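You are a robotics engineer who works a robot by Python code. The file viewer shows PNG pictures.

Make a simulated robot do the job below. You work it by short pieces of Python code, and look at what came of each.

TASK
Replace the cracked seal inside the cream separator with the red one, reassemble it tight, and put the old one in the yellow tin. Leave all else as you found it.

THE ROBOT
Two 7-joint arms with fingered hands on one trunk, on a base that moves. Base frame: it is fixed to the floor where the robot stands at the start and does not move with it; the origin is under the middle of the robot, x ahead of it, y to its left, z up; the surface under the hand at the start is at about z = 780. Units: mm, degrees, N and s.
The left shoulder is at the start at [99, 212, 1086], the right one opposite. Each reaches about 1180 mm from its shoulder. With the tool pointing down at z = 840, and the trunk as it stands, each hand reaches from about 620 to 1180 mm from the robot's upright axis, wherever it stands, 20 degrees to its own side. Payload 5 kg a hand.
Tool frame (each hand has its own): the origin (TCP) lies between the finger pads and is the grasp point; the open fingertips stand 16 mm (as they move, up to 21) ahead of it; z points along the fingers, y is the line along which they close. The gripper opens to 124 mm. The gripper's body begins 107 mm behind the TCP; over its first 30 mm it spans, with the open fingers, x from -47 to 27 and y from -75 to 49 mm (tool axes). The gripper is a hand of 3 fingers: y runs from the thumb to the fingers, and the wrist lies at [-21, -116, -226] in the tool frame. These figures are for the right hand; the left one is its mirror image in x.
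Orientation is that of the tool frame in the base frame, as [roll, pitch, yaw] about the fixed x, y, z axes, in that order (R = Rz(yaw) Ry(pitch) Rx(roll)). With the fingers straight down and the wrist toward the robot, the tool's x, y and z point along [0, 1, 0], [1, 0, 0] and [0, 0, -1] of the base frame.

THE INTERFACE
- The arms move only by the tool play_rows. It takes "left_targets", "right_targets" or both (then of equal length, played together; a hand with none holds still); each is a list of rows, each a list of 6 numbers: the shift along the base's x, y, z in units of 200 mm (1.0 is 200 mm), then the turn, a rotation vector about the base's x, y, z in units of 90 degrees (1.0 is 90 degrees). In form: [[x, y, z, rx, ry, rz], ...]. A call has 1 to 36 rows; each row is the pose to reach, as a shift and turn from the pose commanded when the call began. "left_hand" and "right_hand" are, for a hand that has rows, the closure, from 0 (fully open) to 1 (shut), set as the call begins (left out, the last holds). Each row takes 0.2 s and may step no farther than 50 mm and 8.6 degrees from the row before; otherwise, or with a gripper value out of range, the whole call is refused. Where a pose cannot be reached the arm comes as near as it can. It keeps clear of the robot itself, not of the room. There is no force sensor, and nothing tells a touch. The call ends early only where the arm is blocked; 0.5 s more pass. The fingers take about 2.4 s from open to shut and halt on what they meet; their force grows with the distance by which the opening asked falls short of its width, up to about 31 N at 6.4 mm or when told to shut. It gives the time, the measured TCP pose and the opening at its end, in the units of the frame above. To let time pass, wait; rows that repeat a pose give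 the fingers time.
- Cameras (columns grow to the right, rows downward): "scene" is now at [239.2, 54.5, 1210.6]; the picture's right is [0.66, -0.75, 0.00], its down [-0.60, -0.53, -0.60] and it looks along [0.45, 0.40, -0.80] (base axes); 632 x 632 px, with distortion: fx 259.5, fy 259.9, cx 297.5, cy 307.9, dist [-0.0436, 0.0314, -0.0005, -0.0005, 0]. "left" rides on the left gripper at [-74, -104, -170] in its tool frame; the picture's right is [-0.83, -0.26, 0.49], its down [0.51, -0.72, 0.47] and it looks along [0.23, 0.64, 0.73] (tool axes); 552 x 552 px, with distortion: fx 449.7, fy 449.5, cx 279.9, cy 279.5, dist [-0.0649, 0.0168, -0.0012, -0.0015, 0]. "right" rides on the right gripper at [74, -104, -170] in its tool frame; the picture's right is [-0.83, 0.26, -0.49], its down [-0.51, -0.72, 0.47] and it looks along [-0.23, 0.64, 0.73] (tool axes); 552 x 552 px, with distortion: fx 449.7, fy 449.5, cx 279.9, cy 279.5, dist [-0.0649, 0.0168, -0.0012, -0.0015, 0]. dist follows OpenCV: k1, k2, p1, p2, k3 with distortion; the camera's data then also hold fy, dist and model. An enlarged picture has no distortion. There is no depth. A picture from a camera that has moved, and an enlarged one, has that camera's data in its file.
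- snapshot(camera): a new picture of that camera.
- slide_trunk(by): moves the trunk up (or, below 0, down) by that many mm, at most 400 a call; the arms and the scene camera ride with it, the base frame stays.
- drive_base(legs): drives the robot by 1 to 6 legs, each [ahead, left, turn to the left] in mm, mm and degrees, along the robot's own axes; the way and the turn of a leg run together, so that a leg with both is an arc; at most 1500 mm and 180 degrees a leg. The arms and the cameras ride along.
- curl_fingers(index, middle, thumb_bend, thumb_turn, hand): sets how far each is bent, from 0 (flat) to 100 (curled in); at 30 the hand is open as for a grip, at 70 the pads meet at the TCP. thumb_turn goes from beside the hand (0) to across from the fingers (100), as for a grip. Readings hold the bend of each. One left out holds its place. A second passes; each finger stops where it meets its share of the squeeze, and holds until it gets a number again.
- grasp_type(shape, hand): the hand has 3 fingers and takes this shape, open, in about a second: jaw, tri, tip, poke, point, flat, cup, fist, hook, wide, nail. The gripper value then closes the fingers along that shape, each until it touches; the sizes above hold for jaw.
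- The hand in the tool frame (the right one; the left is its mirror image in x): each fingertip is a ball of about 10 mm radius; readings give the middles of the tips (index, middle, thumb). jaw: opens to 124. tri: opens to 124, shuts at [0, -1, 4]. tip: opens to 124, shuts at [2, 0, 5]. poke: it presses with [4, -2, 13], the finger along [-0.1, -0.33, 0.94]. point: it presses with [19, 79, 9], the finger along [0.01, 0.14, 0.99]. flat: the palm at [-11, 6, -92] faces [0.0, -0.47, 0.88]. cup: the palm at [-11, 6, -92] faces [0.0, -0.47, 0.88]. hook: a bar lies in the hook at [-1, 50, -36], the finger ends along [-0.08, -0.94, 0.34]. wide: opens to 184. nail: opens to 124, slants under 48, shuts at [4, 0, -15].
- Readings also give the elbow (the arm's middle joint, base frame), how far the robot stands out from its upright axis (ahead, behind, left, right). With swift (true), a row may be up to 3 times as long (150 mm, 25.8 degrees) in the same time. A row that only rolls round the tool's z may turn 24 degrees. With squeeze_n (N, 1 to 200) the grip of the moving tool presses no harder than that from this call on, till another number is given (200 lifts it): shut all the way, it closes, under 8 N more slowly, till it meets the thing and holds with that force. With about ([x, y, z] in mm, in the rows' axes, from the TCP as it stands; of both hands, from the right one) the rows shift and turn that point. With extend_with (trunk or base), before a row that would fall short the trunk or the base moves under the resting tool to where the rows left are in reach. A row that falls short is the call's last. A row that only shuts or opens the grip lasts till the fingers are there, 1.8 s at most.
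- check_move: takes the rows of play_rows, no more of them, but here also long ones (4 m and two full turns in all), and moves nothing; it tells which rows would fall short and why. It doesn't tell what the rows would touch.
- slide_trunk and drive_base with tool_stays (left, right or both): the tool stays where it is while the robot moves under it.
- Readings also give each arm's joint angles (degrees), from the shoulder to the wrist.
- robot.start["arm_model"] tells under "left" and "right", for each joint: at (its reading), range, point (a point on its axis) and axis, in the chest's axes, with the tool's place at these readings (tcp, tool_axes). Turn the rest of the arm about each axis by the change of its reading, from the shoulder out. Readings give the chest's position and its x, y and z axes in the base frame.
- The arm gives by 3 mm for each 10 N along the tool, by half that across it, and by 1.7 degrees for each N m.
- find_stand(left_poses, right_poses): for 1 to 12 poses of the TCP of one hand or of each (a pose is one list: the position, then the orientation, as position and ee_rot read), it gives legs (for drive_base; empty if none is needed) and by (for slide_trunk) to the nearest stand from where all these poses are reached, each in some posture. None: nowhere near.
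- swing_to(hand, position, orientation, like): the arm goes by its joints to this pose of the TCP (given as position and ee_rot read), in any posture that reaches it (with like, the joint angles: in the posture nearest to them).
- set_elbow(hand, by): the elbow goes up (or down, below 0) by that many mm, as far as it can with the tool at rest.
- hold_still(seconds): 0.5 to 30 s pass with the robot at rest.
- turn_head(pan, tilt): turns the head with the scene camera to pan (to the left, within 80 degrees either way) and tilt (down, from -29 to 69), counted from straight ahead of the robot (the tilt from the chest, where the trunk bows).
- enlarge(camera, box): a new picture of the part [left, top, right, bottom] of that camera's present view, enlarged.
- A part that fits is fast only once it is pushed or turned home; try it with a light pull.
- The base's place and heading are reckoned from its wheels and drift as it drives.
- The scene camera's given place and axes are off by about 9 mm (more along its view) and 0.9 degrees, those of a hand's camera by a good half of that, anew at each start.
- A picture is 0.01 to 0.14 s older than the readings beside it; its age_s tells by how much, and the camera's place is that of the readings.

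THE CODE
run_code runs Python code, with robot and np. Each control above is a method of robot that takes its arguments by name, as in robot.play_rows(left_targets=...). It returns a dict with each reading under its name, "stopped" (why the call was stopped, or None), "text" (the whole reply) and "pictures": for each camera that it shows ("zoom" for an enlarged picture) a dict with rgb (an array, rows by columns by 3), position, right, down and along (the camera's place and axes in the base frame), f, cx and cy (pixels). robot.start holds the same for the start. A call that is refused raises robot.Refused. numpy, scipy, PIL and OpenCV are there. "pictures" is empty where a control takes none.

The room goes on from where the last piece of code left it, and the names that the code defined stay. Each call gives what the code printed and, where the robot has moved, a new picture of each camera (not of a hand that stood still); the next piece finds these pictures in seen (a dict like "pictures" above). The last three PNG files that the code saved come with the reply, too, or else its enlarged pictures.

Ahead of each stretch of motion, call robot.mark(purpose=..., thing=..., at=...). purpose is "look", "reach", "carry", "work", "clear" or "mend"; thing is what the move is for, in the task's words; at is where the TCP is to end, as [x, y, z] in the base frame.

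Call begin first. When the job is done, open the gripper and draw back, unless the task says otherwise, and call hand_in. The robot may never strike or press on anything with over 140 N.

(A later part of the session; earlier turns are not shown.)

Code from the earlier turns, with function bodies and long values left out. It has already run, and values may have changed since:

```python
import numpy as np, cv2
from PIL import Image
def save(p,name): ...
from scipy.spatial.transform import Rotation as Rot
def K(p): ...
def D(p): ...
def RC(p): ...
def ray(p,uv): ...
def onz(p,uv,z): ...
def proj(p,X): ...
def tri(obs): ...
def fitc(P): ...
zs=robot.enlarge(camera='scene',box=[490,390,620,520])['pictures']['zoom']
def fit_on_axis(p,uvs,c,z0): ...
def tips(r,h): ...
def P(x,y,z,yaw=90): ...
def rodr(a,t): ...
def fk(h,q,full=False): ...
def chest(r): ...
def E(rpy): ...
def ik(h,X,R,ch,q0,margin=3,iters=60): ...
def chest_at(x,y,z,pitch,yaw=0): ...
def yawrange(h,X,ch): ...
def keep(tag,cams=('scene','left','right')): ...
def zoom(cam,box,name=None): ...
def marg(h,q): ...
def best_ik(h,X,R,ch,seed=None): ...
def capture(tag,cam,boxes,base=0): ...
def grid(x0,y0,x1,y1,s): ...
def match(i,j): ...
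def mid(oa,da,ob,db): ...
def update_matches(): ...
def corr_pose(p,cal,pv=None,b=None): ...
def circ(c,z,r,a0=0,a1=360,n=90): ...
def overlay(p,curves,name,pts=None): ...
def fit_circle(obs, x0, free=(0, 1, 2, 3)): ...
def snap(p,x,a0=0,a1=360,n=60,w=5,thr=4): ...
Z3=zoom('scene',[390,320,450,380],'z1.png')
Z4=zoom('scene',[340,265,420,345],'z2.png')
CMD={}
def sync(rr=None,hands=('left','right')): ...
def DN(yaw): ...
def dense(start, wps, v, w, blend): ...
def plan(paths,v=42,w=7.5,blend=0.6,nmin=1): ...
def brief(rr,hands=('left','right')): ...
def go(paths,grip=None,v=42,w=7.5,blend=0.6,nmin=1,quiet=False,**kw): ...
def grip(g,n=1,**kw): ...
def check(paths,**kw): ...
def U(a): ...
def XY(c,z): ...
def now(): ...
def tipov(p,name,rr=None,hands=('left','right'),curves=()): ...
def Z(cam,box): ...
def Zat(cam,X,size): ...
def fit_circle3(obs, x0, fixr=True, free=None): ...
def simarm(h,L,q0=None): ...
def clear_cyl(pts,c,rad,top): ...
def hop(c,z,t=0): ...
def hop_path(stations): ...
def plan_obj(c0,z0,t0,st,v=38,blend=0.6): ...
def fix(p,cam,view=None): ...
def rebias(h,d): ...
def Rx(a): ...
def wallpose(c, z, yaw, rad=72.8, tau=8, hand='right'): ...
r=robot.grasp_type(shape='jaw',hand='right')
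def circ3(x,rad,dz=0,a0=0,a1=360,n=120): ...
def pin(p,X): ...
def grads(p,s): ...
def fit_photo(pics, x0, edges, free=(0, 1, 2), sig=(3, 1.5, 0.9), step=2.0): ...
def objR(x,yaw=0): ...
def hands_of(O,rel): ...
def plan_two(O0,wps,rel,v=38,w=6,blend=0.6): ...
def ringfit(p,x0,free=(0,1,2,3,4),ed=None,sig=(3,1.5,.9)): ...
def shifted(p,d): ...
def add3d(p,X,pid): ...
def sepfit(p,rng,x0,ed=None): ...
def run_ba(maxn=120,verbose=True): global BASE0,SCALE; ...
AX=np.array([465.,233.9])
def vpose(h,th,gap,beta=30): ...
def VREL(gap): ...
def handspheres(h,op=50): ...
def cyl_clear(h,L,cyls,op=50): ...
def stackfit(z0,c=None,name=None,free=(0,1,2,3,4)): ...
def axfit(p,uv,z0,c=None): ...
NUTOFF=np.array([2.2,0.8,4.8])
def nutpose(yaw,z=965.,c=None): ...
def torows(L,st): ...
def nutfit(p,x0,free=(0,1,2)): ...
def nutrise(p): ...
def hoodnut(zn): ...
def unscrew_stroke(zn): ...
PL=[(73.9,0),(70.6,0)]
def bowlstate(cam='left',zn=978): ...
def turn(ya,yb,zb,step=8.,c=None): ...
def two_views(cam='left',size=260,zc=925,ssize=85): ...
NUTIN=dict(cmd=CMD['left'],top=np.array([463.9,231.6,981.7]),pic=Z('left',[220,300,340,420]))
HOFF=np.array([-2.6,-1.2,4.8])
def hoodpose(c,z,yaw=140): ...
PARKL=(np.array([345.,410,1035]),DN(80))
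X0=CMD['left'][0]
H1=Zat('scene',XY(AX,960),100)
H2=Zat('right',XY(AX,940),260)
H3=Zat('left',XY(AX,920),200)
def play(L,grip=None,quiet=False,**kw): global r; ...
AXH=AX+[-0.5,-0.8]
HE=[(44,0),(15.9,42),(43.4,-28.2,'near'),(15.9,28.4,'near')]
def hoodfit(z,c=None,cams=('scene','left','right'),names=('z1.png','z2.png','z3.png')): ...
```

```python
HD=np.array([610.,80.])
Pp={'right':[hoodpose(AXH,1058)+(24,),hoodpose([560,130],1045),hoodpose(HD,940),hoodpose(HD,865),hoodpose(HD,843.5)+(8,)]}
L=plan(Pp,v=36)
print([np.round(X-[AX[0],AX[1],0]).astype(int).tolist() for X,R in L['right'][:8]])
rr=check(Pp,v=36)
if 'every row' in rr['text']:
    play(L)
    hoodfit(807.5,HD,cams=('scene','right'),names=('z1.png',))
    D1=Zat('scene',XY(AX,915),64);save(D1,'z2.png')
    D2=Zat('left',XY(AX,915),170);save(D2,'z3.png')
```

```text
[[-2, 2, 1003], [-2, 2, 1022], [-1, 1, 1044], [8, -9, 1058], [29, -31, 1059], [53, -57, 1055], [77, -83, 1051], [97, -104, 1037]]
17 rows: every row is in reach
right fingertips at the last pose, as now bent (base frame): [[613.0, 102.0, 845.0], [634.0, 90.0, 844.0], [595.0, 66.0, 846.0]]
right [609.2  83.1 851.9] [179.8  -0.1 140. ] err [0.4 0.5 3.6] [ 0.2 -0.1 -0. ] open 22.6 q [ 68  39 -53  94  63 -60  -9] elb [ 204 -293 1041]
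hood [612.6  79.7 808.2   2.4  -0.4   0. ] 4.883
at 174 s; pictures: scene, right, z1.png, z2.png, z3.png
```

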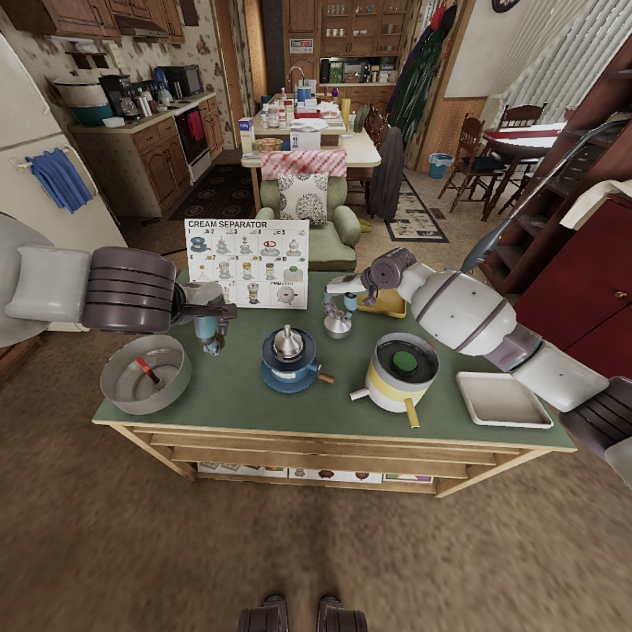

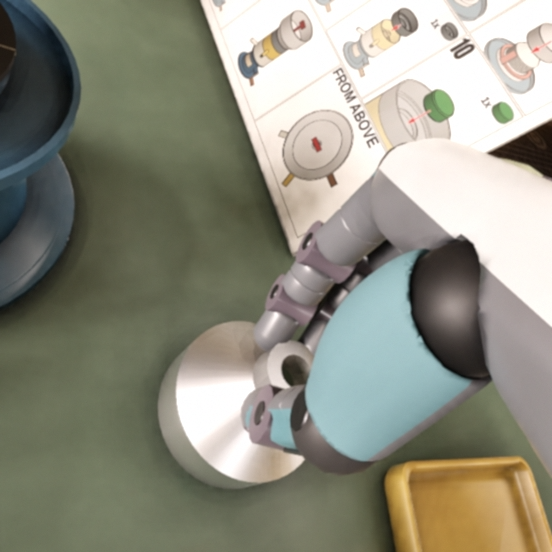

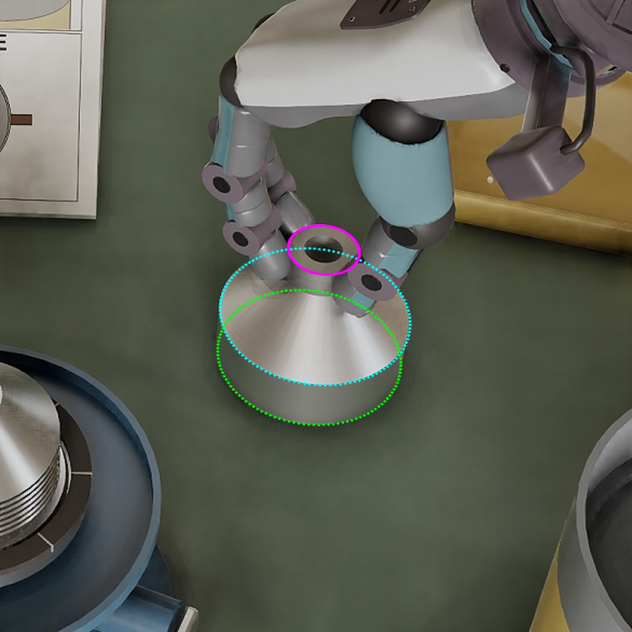

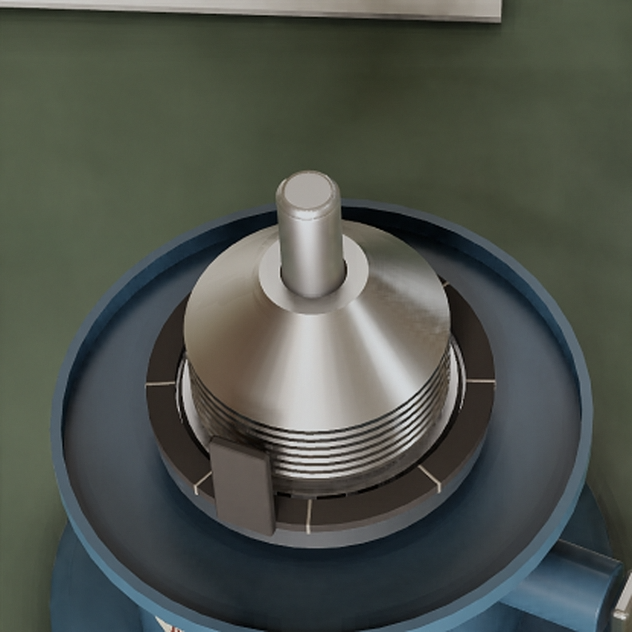

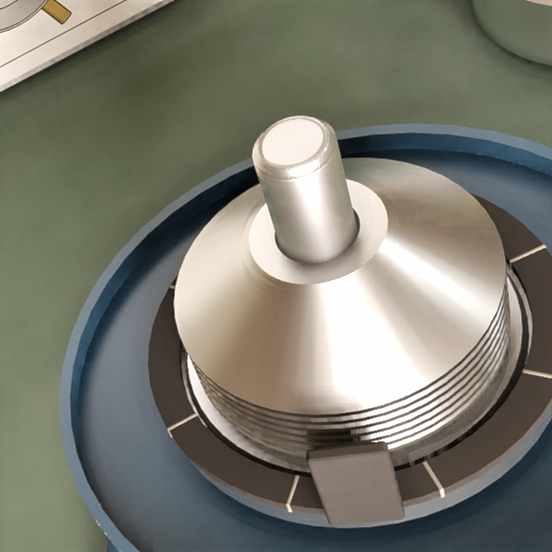

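```python
c0=AX+[0.3,-0.3]
print('disc top edge',axfit(D1,[(184,325),(195,280),(230,243),(410,243),(440,280),(451,320),(435,372),(390,415),(320,431),(250,420),(200,378)],915,c0))
print('disc flat',axfit(D1,[(259,270),(272,243),(355,240),(369,268),(355,299),(315,313),(275,301)],935,c0))
print('seal in',axfit(D1,[(175,385),(190,432),(205,452),(310,500),(370,491),(420,463),(455,420),(467,380),(455,335)],887,c0))
print('lip',axfit(D1,[(180,385),(195,430),(320,493),(370,485),(417,458),(450,418),(463,380)],887,c0))
print('seal out',axfit(D1,[(146,384),(160,445),(195,490),(308,532),(380,521),(441,485),(485,425),(495,380),(480,320),(450,284),(170,315)],887,c0))
print('stud top',axfit(D1,[(285,190),(295,175),(312,171),(328,178),(333,190),(322,205),(308,208),(293,203)],966,c0))
for n,a_,b_ in [('top L out',(213,448),(307,459)),('top R out',(270,461),(388,451)),('bot L out',(218,524),(328,524)),('bot R out',(274,537),(404,518)),('top L in',(213,436),(309,449)),('top R in',(271,449),(386,441))]:
    X,e=tri([(D1,a_),(D2,b_)]);print(n,X,'r',np.linalg.norm(X[:2]-c0).round(1),'az',np.degrees(np.arctan2(*(X[:2]-c0)[::-1])).round(1),e)
RS=Z('right',[0,0,552,552])
Z3f=fix(Z3,'scene',3);zsf=fix(zs,'scene')
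for n,a_,b_ in [('top A',(194,259),(211,166)),('top B',(222,300),(210,212)),('bot B',(187,366),(128,237)),('bot A',(158,326),(126,190))]:
    X,e=tri([(Z3f,a_),(zsf,b_)]);print(n,X,e)
cs=np.array([520.8,-169.4])
for z in (811,813): 
    pts=np.array([onz(Z3f,u,z) for u in[(193,260),(221,300)]]);print(z,pts,np.linalg.norm(pts[:,:2]-cs,axis=1),np.degrees(np.arctan2(pts[:,1]-cs[1],pts[:,0]-cs[0])))
pts=np.array([onz(Z3f,u,780) for u in[(158,326),(185,367)]]);print(pts,np.linalg.norm(pts[:,:2]-cs,axis=1),np.degrees(np.arctan2(pts[:,1]-cs[1],pts[:,0]-cs[0])))
Z4f=fix(Z4,'scene',3);print('tin',[onz(Z4f,u,798) for u in[(150,130),(523,197),(518,392),(106,310)]])
```

```text
disc top edge (array([912.2,  35.3]), np.float64(0.8))
disc flat (array([933.3,  14.1]), np.float64(0.6))
seal in (array([887.6,  38.9]), np.float64(0.8))
lip (array([888.5,  37.7]), np.float64(0.8))
seal out (array([886.4,  47.3]), np.float64(0.8))
stud top (array([964.8,   6. ]), np.float64(0.5))
top L out [427.3 258.1 910. ] r 45.2 az 147.2 [array([ 1.3, -1.8]), array([-0.4,  2.5])]
top R out [419.3 243.5 914.7] r 47.0 az 167.8 [array([-0.5,  0.8]), array([ 0.2, -1.1])]
bot L out [426.7 258.9 876.8] r 46.2 az 146.8 [array([ 2. , -2.4]), array([-0.8,  3.2])]
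bot R out [418.8 244.1 881.8] r 47.7 az 167.3 [array([ 0. , -0.1]), array([-0. ,  0.1])]
top L in [424.9 257.4 918.5] r 46.9 az 149.5 [array([ 1.1, -1.5]), array([-0.3,  2.1])]
top R in [419.7 243.2 918.9] r 46.6 az 168.1 [array([-1.1,  1.6]), array([ 0.3, -2.3])]
top A [ 591.2 -172.2  714.5] [array([0.7, 1. ]), array([-0. , -1.1])]
top B [ 563.  -168.3  730.7] [array([1.1, 0.9]), array([-0.5, -1.4])]
bot B [ 525.4 -141.6  748.4] [array([3. , 2.1]), array([-1.6, -3.5])]
bot A [ 544.3 -139.5  742.5] [array([2.3, 2.3]), array([-0.8, -3. ])]
811 [[ 520.3 -122.9  811. ]
 [ 506.2 -126.8  811. ]] [46.5 45.1] [ 90.6 108.9]
813 [[ 518.9 -121.9  813. ]
 [ 504.8 -125.7  813. ]] [47.5 46.5] [ 92.3 110.2]
[[ 518.9 -121.1  780. ]
 [ 504.4 -124.9  780. ]] [48.3 47.5] [ 92.2 110.3]
tin [array([834.9, -26.4, 798. ]), array([ 782.8, -195.7,  798. ]), array([ 655.7, -157. ,  798. ]), array([708. ,  13.7, 798. ])]
at 174 s; pictures: 422_zoom.png
```

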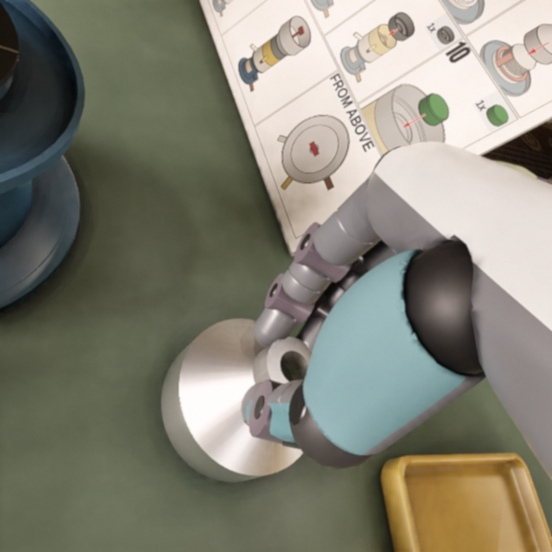

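```python
robot.mark(purpose='clear',thing='bowl hood',at=list(map(float,hoodpose(HD,900)[0])))
go({'right':[hoodpose(HD,846)]},v=3,quiet=True)
grip({'right':0.55},quiet=True)
TAZ=158.;TAB=XY(c0,908)+46.4*U(TAZ)
robot.mark(purpose='reach',thing='cracked seal',at=list(map(float,TAB)))
go({'right':[hoodpose(HD,900)+(28,),(np.array([560,130,1020]),DN(146)),(XY(TAB,1020),DN(TAZ))]},quiet=True)
r=robot.grasp_type(shape='tip',hand='right');print(r['right_fingertips'],r['right_bend'],r['right_opening'])
go({'right':[(XY(TAB,960),DN(TAZ))]},grip={'right':0.68},v=12);print(r['right_fingertips'],r['right_bend'],r['right_opening'])
H1=Zat('scene',XY(TAB,950),120);tipov(H1,'z1.png',hands=['right'])
H3=Zat('left',XY(TAB,940),260);tipov(H3,'z2.png',hands=['right'])
```

```text
[[1.4, 69.8, 2.5], [-13.3, -3.6, -51.7], [0.5, -71.4, 1.5]] [31.0, 91.0, 34.0, 98.0] 110.6
right [423.9 251.9 960. ] [179.8   0.  157.9] err [1.6 0.9 0. ] [ 0.2 -0.1 -0.1] open 38.8 q [ 72  33 -58 120  61 -74   4] elb [ 236 -251 1044]
[[0.7, 27.7, 5.8], [-13.5, -4.1, -55.4], [0.0, -30.2, 3.3]] [58.0, 93.0, 57.0, 100.0] 38.8
at 182 s; pictures: scene, right, z1.png, z2.png
```

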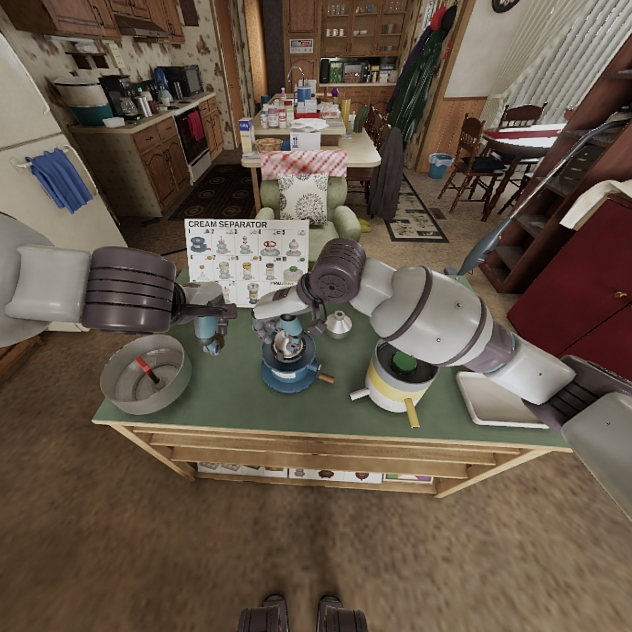

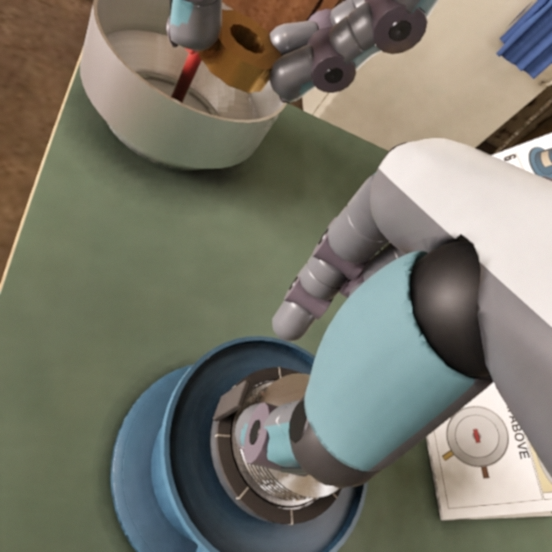

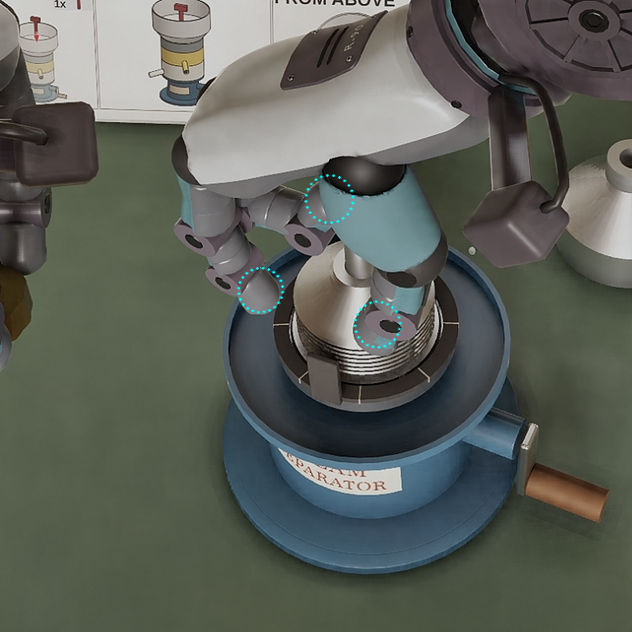

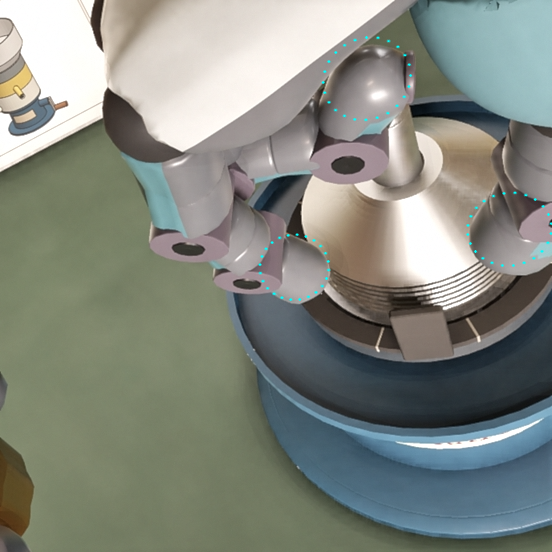

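```python
def tabcurve(c,az,z0,rin=44.6,rout=48.4,w=8,h=33.5):
    u=U(az);t=U(az+90);P_=[XY(c,z0+h)+rr_*u+s*w*t for rr_,s in((rin,-1),(rout,-1),(rout,1),(rin,1),(rin,-1))]+[XY(c,z0+h)+rout*u-w*t,XY(c,z0)+rout*u-w*t,XY(c,z0)+rout*u+w*t,XY(c,z0+h)+rout*u+w*t]
    return np.vstack([np.linspace(a_,b_,8) for a_,b_ in zip(P_[:-1],P_[1:])])
H1=Zat('scene',XY(TAB,905),44);H3=Zat('left',XY(TAB,905),100)
overlay(H1,[tabcurve(c0,TAZ,883.3)],'z1.png');overlay(H3,[tabcurve(c0,TAZ,883.3)],'z2.png')
NB=Z('left',[220,300,340,420]);NC=Z('right',[170,0,310,140])
Image.fromarray(np.hstack([NUTIN['pic']['rgb'],NB['rgb'],NC['rgb']])).save('z3.png');print(r['left_fingertips'],r['left_opening'])
```

```text
[[-7.1, 17.8, 5.0], [16.9, 19.2, 3.9], [-1.4, -27.3, 2.9]] 26.3
at 182 s; pictures: z1.png, z2.png, z3.png
```

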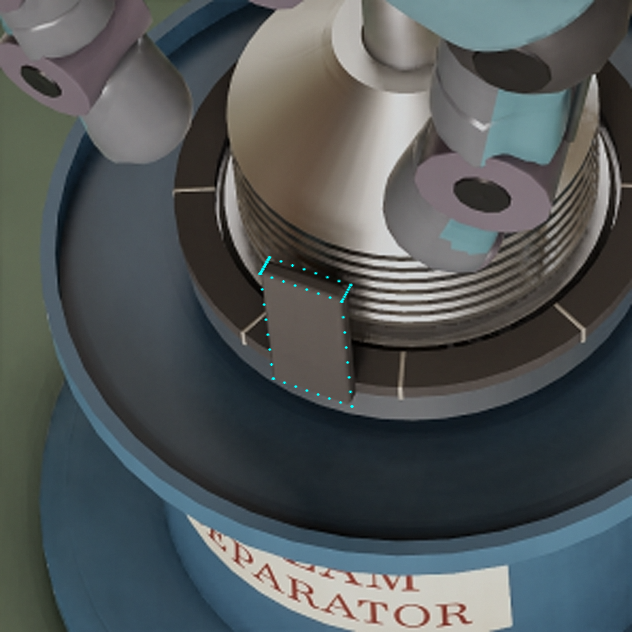

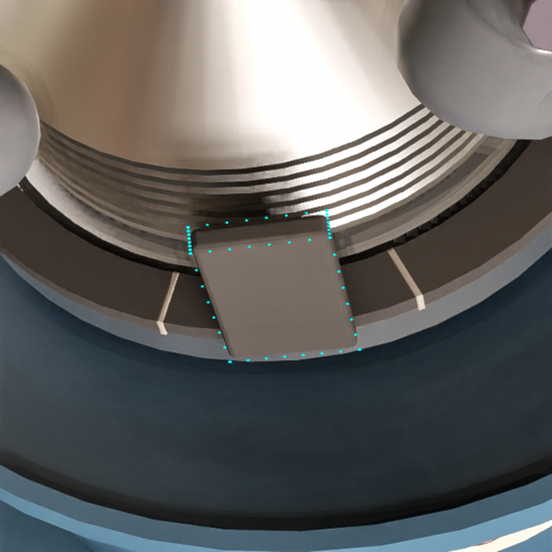

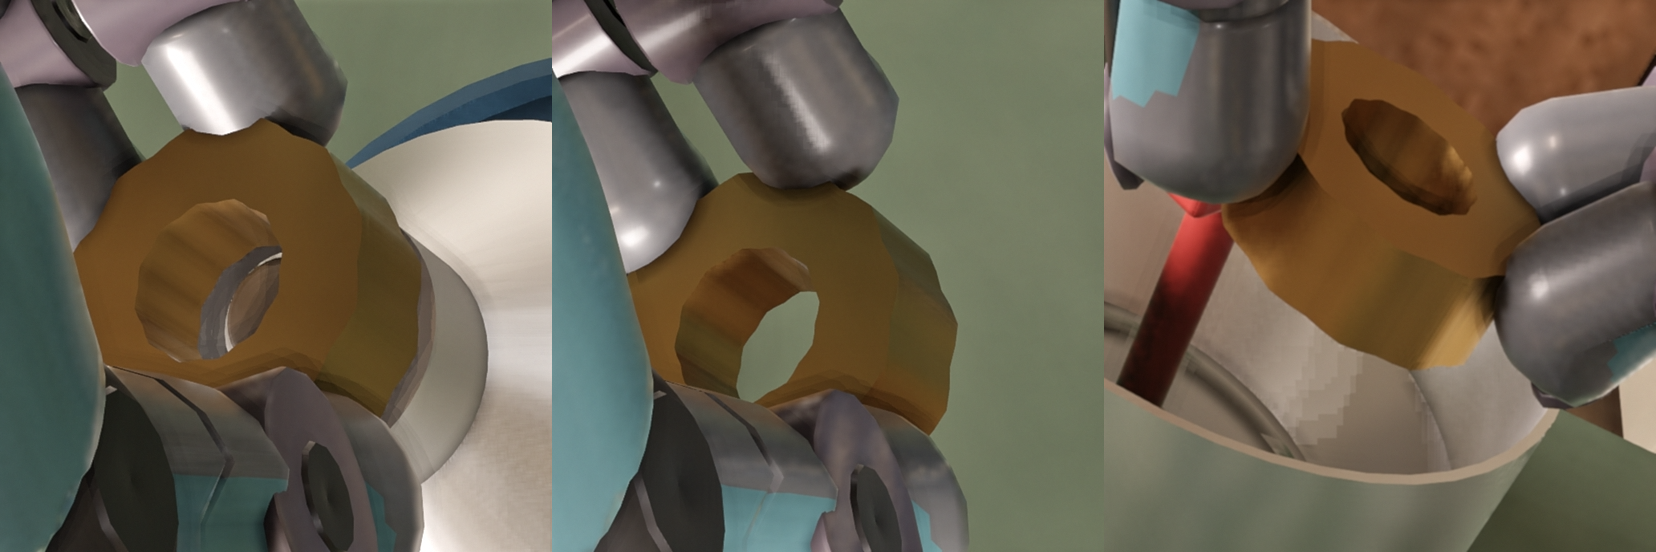

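```python
import os,glob
fs=sorted(glob.glob('*left*.png'));print(fs[-6:])
ims=[np.array(Image.open(f).convert('RGB').crop((220,300,340,420)).resize((480,480),Image.LANCZOS)) for f in fs[-3:]]
cur=robot.snapshot(camera='left')['pictures']['left']['rgb']
ims.append(np.array(Image.fromarray(cur).crop((220,300,340,420)).resize((480,480),Image.LANCZOS)))
Image.fromarray(np.hstack(ims)).save('z1.png')
def nut_in_left():
    R=E(r['left_ee_rot']);X=np.array(r['left_position']);c=X+R@np.array([2.5,-2,1.])
    ps=[Zat('left',c,110)]
    try: ps.append(Zat('right',c,140))
    except Exception as e: print(e)
    best=None
    for t in((0,0),(10,0),(-10,0),(0,10),(0,-10)):
        x,s=fit_photo(ps,[*c,*t],[(18,0),(8.8,0),(17.9,-14.4,'near')],(0,1,2,3,4),sig=(10,5,3,1.5))
        if best is None or s>best[1]:best=(x,s)
    x,s=best;print(x,s,'tool',R.T@(x[:3]-X),R.T@objR(x)[:,2]*57.3)
    for p,n in zip(ps,('z2.png','z3.png')): overlay(p,[circ3(x,18),circ3(x,8.8),circ3(x,18,-14.4)],n)
    return x
nut_in_left()
```

```text
[]
[ 374.   374.1 1030.3    2.1   -0.5    0. ] 2.803 tool [ 5.4 -2.4  5.6] [ -0.7   1.8 -57.3]
at 182 s; pictures: z1.png, z2.png, z3.png
```

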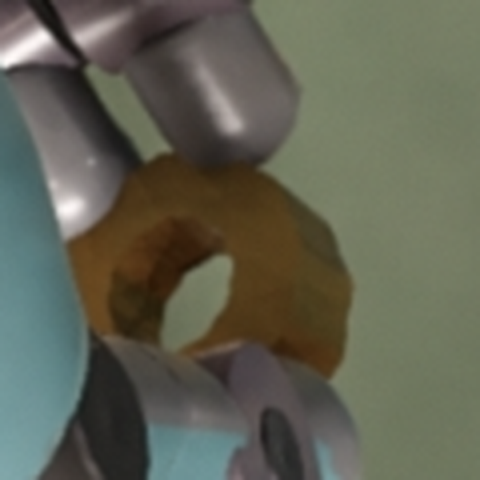

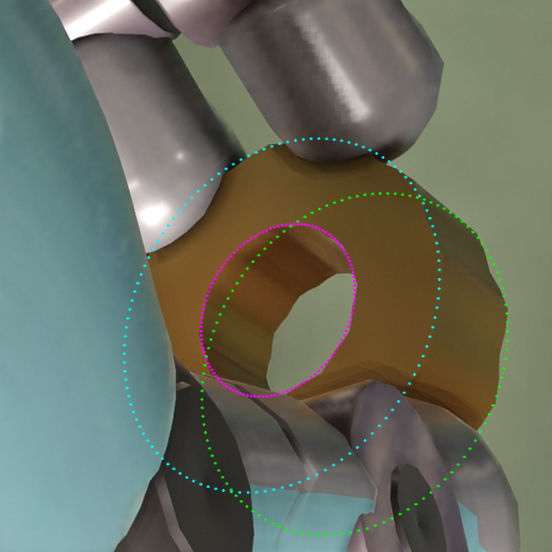

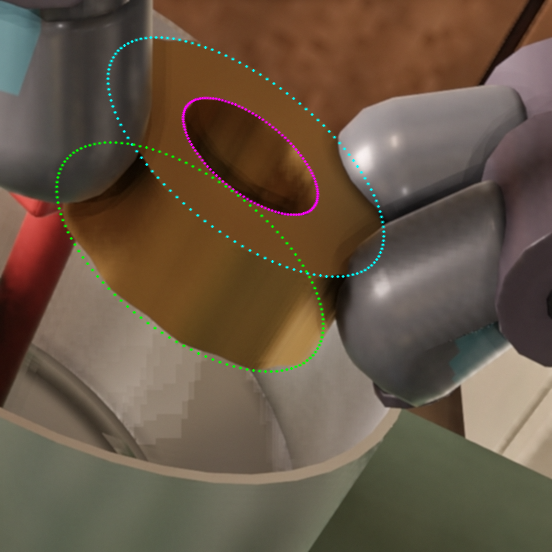

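```python
print(sorted(os.listdir('.'))[-15:]);print({os.path.splitext(f)[1] for f in os.listdir('.')},[f for f in sorted(os.listdir('.')) if 'zoom' not in f][-20:]);print(os.listdir('..'))
print(seen.keys())
```

```text
['.link', '.mark', '.new', '.shown', 'now.json', 'pics', 'printed.txt', 'z1.png', 'z2.png', 'z3.png']
{'', '.txt', '.png', '.json'} ['.link', '.mark', '.new', '.shown', 'now.json', 'pics', 'printed.txt', 'z1.png', 'z2.png', 'z3.png']
['start0']
dict_keys(['scene', 'right', 'left'])
at 182 s; pictures: none, as the robot has not moved
```

```python
fs=sorted(glob.glob('pics/*left*.png'),key=os.path.getmtime);print(fs[-14:])
ims=[np.array(Image.open(f).convert('RGB').crop((225,305,335,415)).resize((330,330),Image.LANCZOS)) for f in fs[-12:]]
Image.fromarray(np.vstack([np.hstack(ims[k:k+4]) for k in(0,4,8)])).save('z1.png')
```

```text
['pics/355_left.png', 'pics/285_left.png', 'pics/214_left.png', 'pics/269_left.png', 'pics/234_left.png', 'pics/124_left.png', 'pics/022_left.png', 'pics/275_left.png', 'pics/293_left.png', 'pics/305_left.png', 'pics/208_left.png', 'pics/244_left.png', 'pics/026_left.png', 'pics/252_left.png']
at 182 s; pictures: z1.png
```

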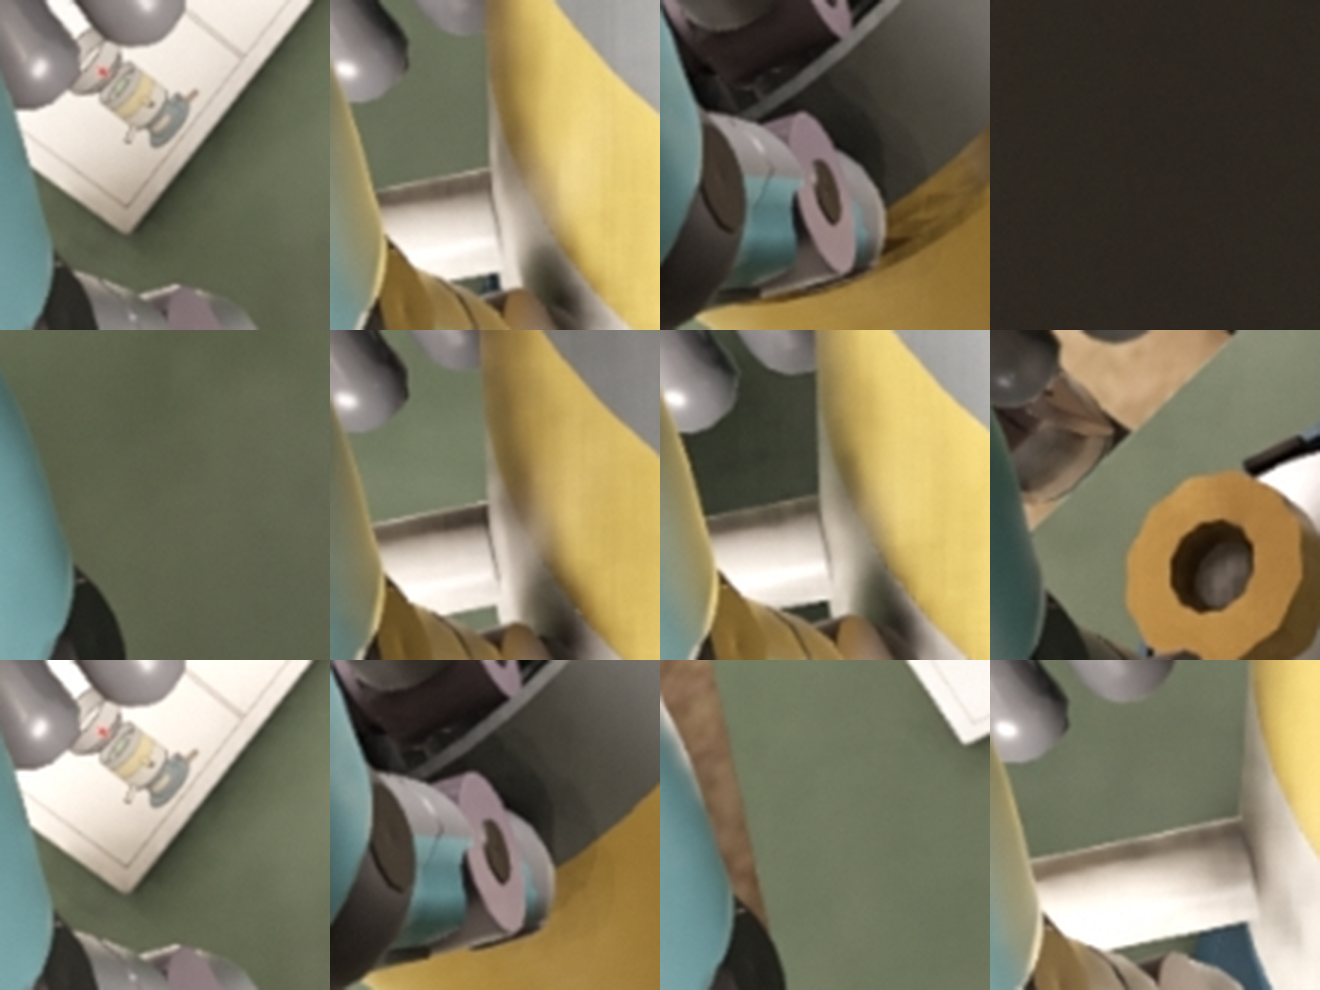

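```python
fs=sorted(glob.glob('pics/*left*.png'));print(fs[-12:])
ims=[np.array(Image.open(f).convert('RGB').crop((225,305,335,415)).resize((330,330),Image.LANCZOS)) for f in fs[-12:]]
Image.fromarray(np.vstack([np.hstack(ims[k:k+4]) for k in(0,4,8)])).save('z1.png')
```

```text
['pics/392_left.png', 'pics/394_left.png', 'pics/399_left.png', 'pics/406_left.png', 'pics/410_left.png', 'pics/419_left.png', 'pics/421_left.png', 'pics/430_left.png', 'pics/432_left.png', 'pics/435_left.png', 'pics/439_left.png', 'pics/440_left.png']
at 182 s; pictures: z1.png
```

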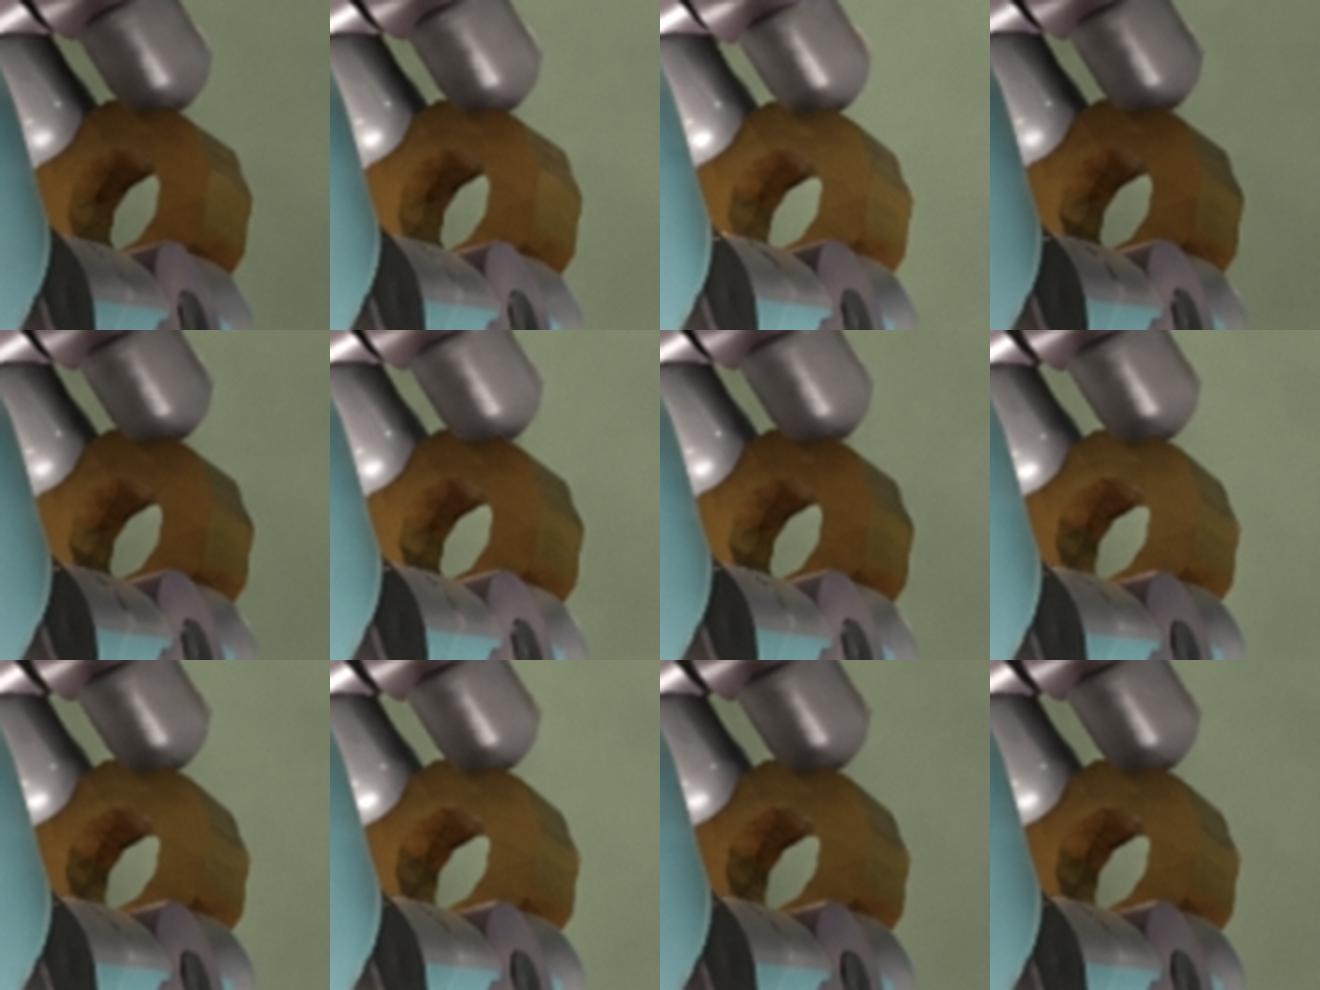

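```python
NT=np.array([510.,425.])
def nutheld(c,zb,yaw):
    R=DN(yaw);return (XY(c,zb)-R@np.array([4.,-2.4,19.9]),R)
Pn={'left':[(np.array([450,420,985]),DN(60)),nutheld(NT,850,22),nutheld(NT,796,20)+(22,),nutheld(NT,778.5,20)+(7,)]}
rr=check(Pn,v=30,w=6)
L=plan(Pn,v=30,w=6);print(min(cyl_clear('left',L['left'],[(np.array([402,601]),100,780,888),(np.array([402,601]),30,780,908),(AX,85,780,880)],op=30)))
if 'every row' in rr['text']:
    robot.mark(purpose='mend',thing='brass nut',at=list(map(float,Pn['left'][-1][0])))
    play(L)
    save(Zat('scene',XY(NT,800),60),'z1.png');save(Z('left',[200,280,360,440]),'z2.png')
```

```text
19 rows: every row is in reach
left fingertips at the last pose, as now bent (base frame): [[507.0, 402.0, 793.0], [531.0, 409.0, 794.0], [499.0, 447.0, 794.0]]
41
left [509.7 422.2 798.6] [179.9  -0.2  20.4] err [2.6 0.8 0.2] [-0.  -0.2  0.4] open 26.2 q [ 106   56 -116   99  111  -28  -46] elb [ 200  791 1249]
at 186 s; pictures: scene, left, z1.png, z2.png
```

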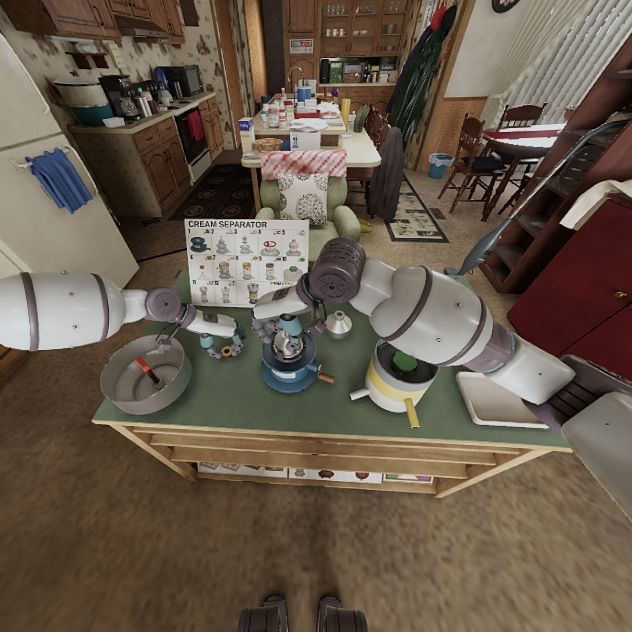

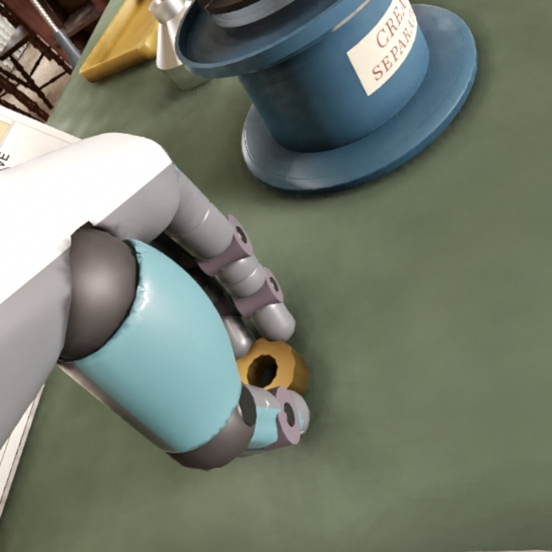

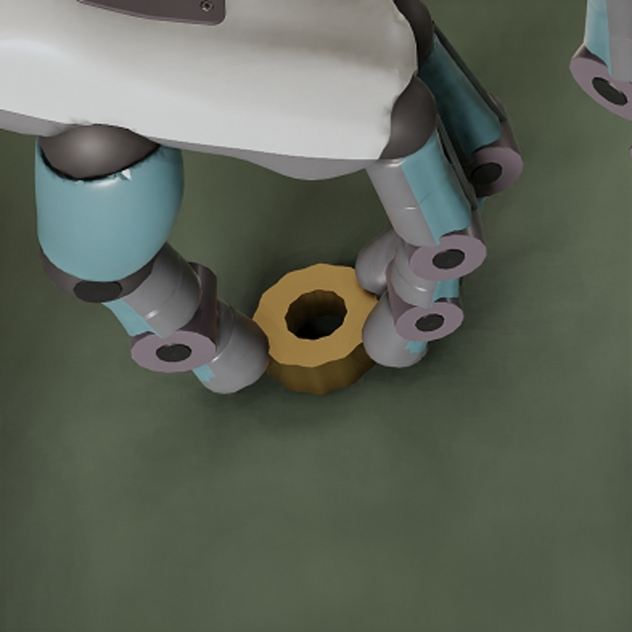

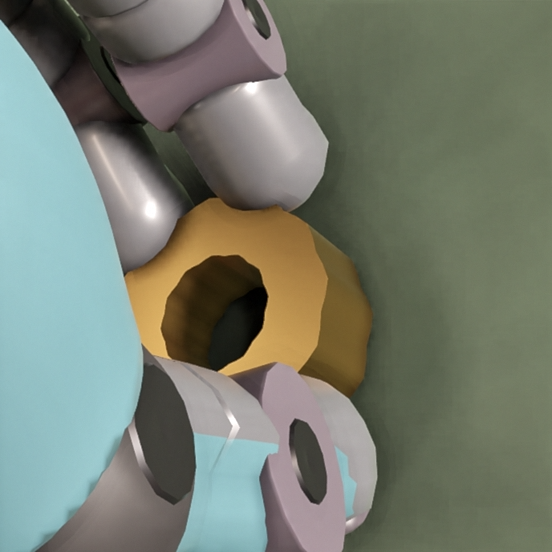

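```python
robot.mark(purpose='clear',thing='brass nut',at=[505,425,960])
grip({'left':0.52},quiet=True)
go({'left':[(CMD['left'][0]+[0,0,40],DN(20),24),(np.array([505,425,960]),DN(22))]})
def tabpose(T,yaw):
    R=DN(yaw);return (np.array(T,float)-R@np.array([0.7,-1.0,4.7]),R)
robot.mark(purpose='reach',thing='cracked seal',at=list(map(float,tabpose(TAB,TAZ)[0])))
rebias('right',[0.7,0.5,0.3])
go({'right':[tabpose(TAB,TAZ)]},v=14)
print(tips(r,'right'),TAB)
H1=Zat('scene',XY(TAB,905),60);tipov(H1,'z1.png',hands=['right'],curves=[tabcurve(c0,TAZ,883.3)])
H2=Zat('right',XY(TAB,905),160);tipov(H2,'z2.png',hands=['right'],curves=[tabcurve(c0,TAZ,883.3)])
H3=Zat('left',XY(TAB,905),120);tipov(H3,'z3.png',hands=['right'],curves=[tabcurve(c0,TAZ,883.3)])
```

```text
left [506.6 425.6 959.5] [179.9   0.1  22.4] err [ 1.6  0.6 -0.5] [-0.1  0.1  0.4] open 59.3 q [ 120   62 -115  108  109  -39  -34] elb [ 161  819 1321]
right [424.7 250.5 910.7] [179.8   0.  158. ] err [ 1.4 -1.1 -2. ] [ 0.2 -0.1 -0. ] open 39.1 q [ 68  34 -60 118  58 -70   1] elb [ 220 -255 1021]
[[434.7 277.4 905.7]
 [435.6 241.5 966.1]
 [413.4 222.5 907.3]] [422.3 251.  908. ]
at 191 s; pictures: scene, right, left, z1.png, z2.png, z3.png
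```

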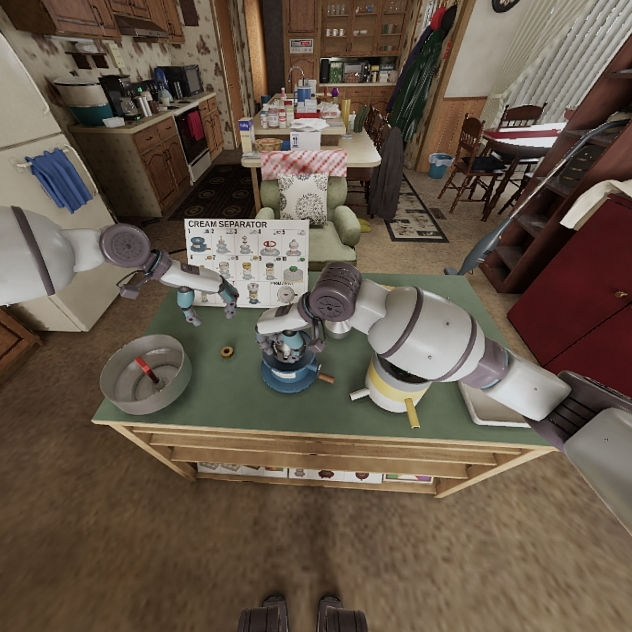

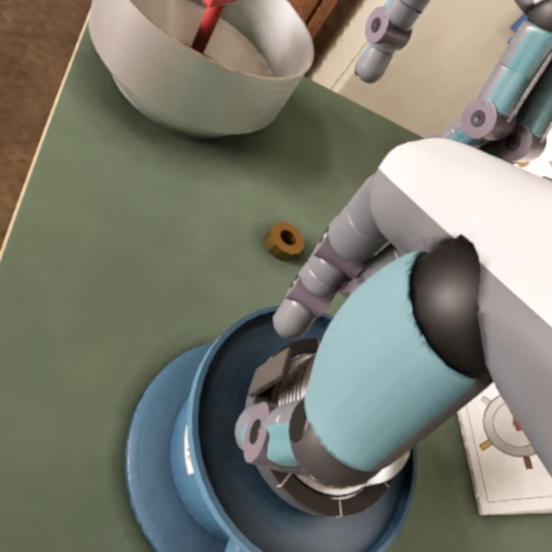

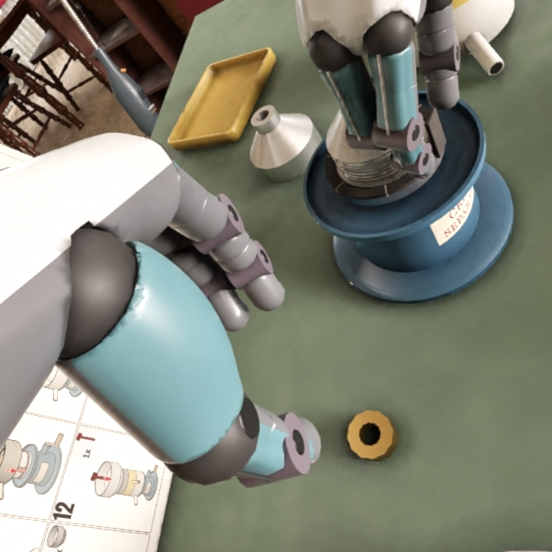

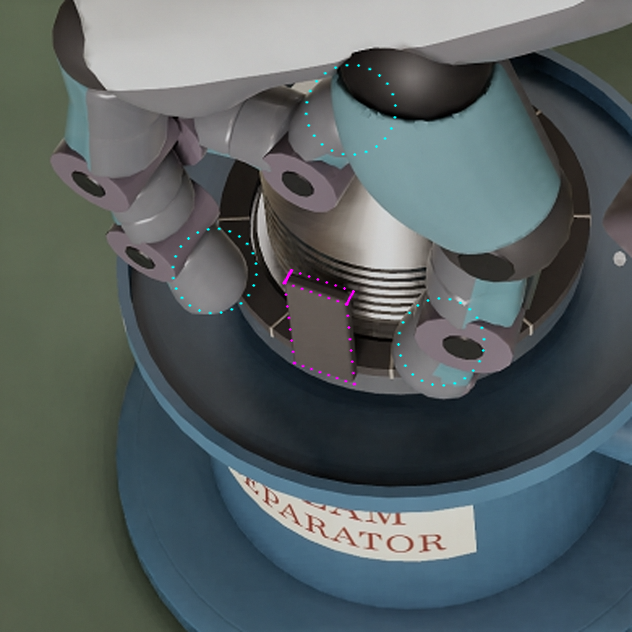

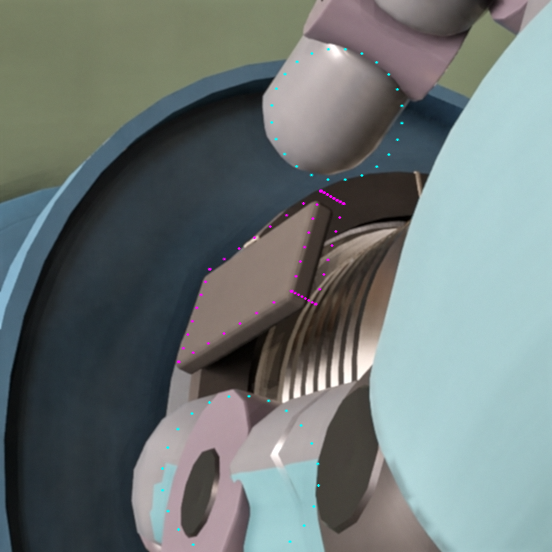

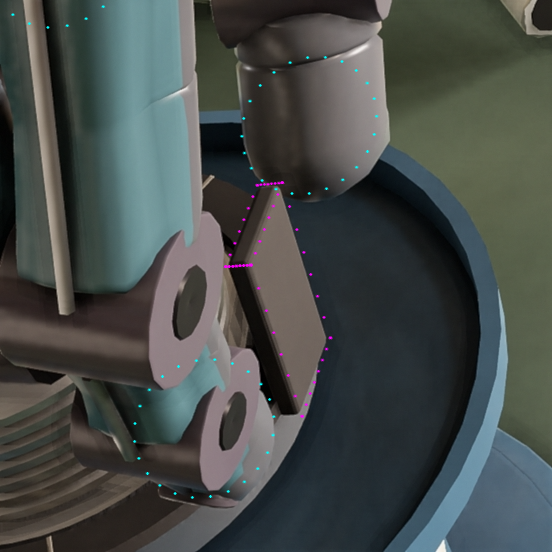

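```python
grip({'right':1},squeeze_n=7);print(r['right_fingertips'])
SEAL=[(47.3,0),(38.9,0)]
def sealfit(x0,cams=('scene','left','right'),names=('z1.png','z2.png','z3.png'),free=(0,1,2,3,4),sig=(6,3,1.5,.9),use=None):
    ps=[Zat(k,x0[:3],{'scene':70,'left':170,'right':260}[k]) for k in cams]
    x,s=fit_photo(ps if use is None else [ps[i] for i in use],x0,SEAL,free,sig=sig);print('seal',x,s)
    for p,n in zip(ps,names): overlay(p,[circ3(x,47.3),circ3(x,38.9)],n)
    return x
robot.mark(purpose='carry',thing='cracked seal',at=[720,-70,830])
X0=CMD['right'][0].copy()
go({'right':[(X0+[0,0,15],DN(TAZ))]},v=6);print(r['right_fingertips'])
sealfit([*c0,901.5])
```

```text
right [424.5 250.1 910.6] [179.7   0.  157.9] err [ 1.2 -1.5 -2.1] [ 0.3 -0.1 -0.1] open 14.1 q [ 68  34 -60 118  58 -70   1] elb [ 220 -255 1021]
[[3.4, 13.8, 4.8], [-13.0, -6.2, -64.2], [-0.2, -16.7, 2.7]]
right [423.1 253.1 927.3] [179.7   0.  157.9] err [-0.2  1.5 -0.4] [ 0.3 -0.1 -0.1] open 14.1 q [ 69  34 -59 118  59 -72   2] elb [ 226 -251 1032]
[[3.4, 13.8, 4.8], [-12.6, -2.5, -70.6], [-0.2, -16.7, 2.7]]
seal [464.  237.1 901.5   3.5   2.2   0. ] 3.84
at 195 s; pictures: scene, right, z1.png, z2.png, z3.png
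```

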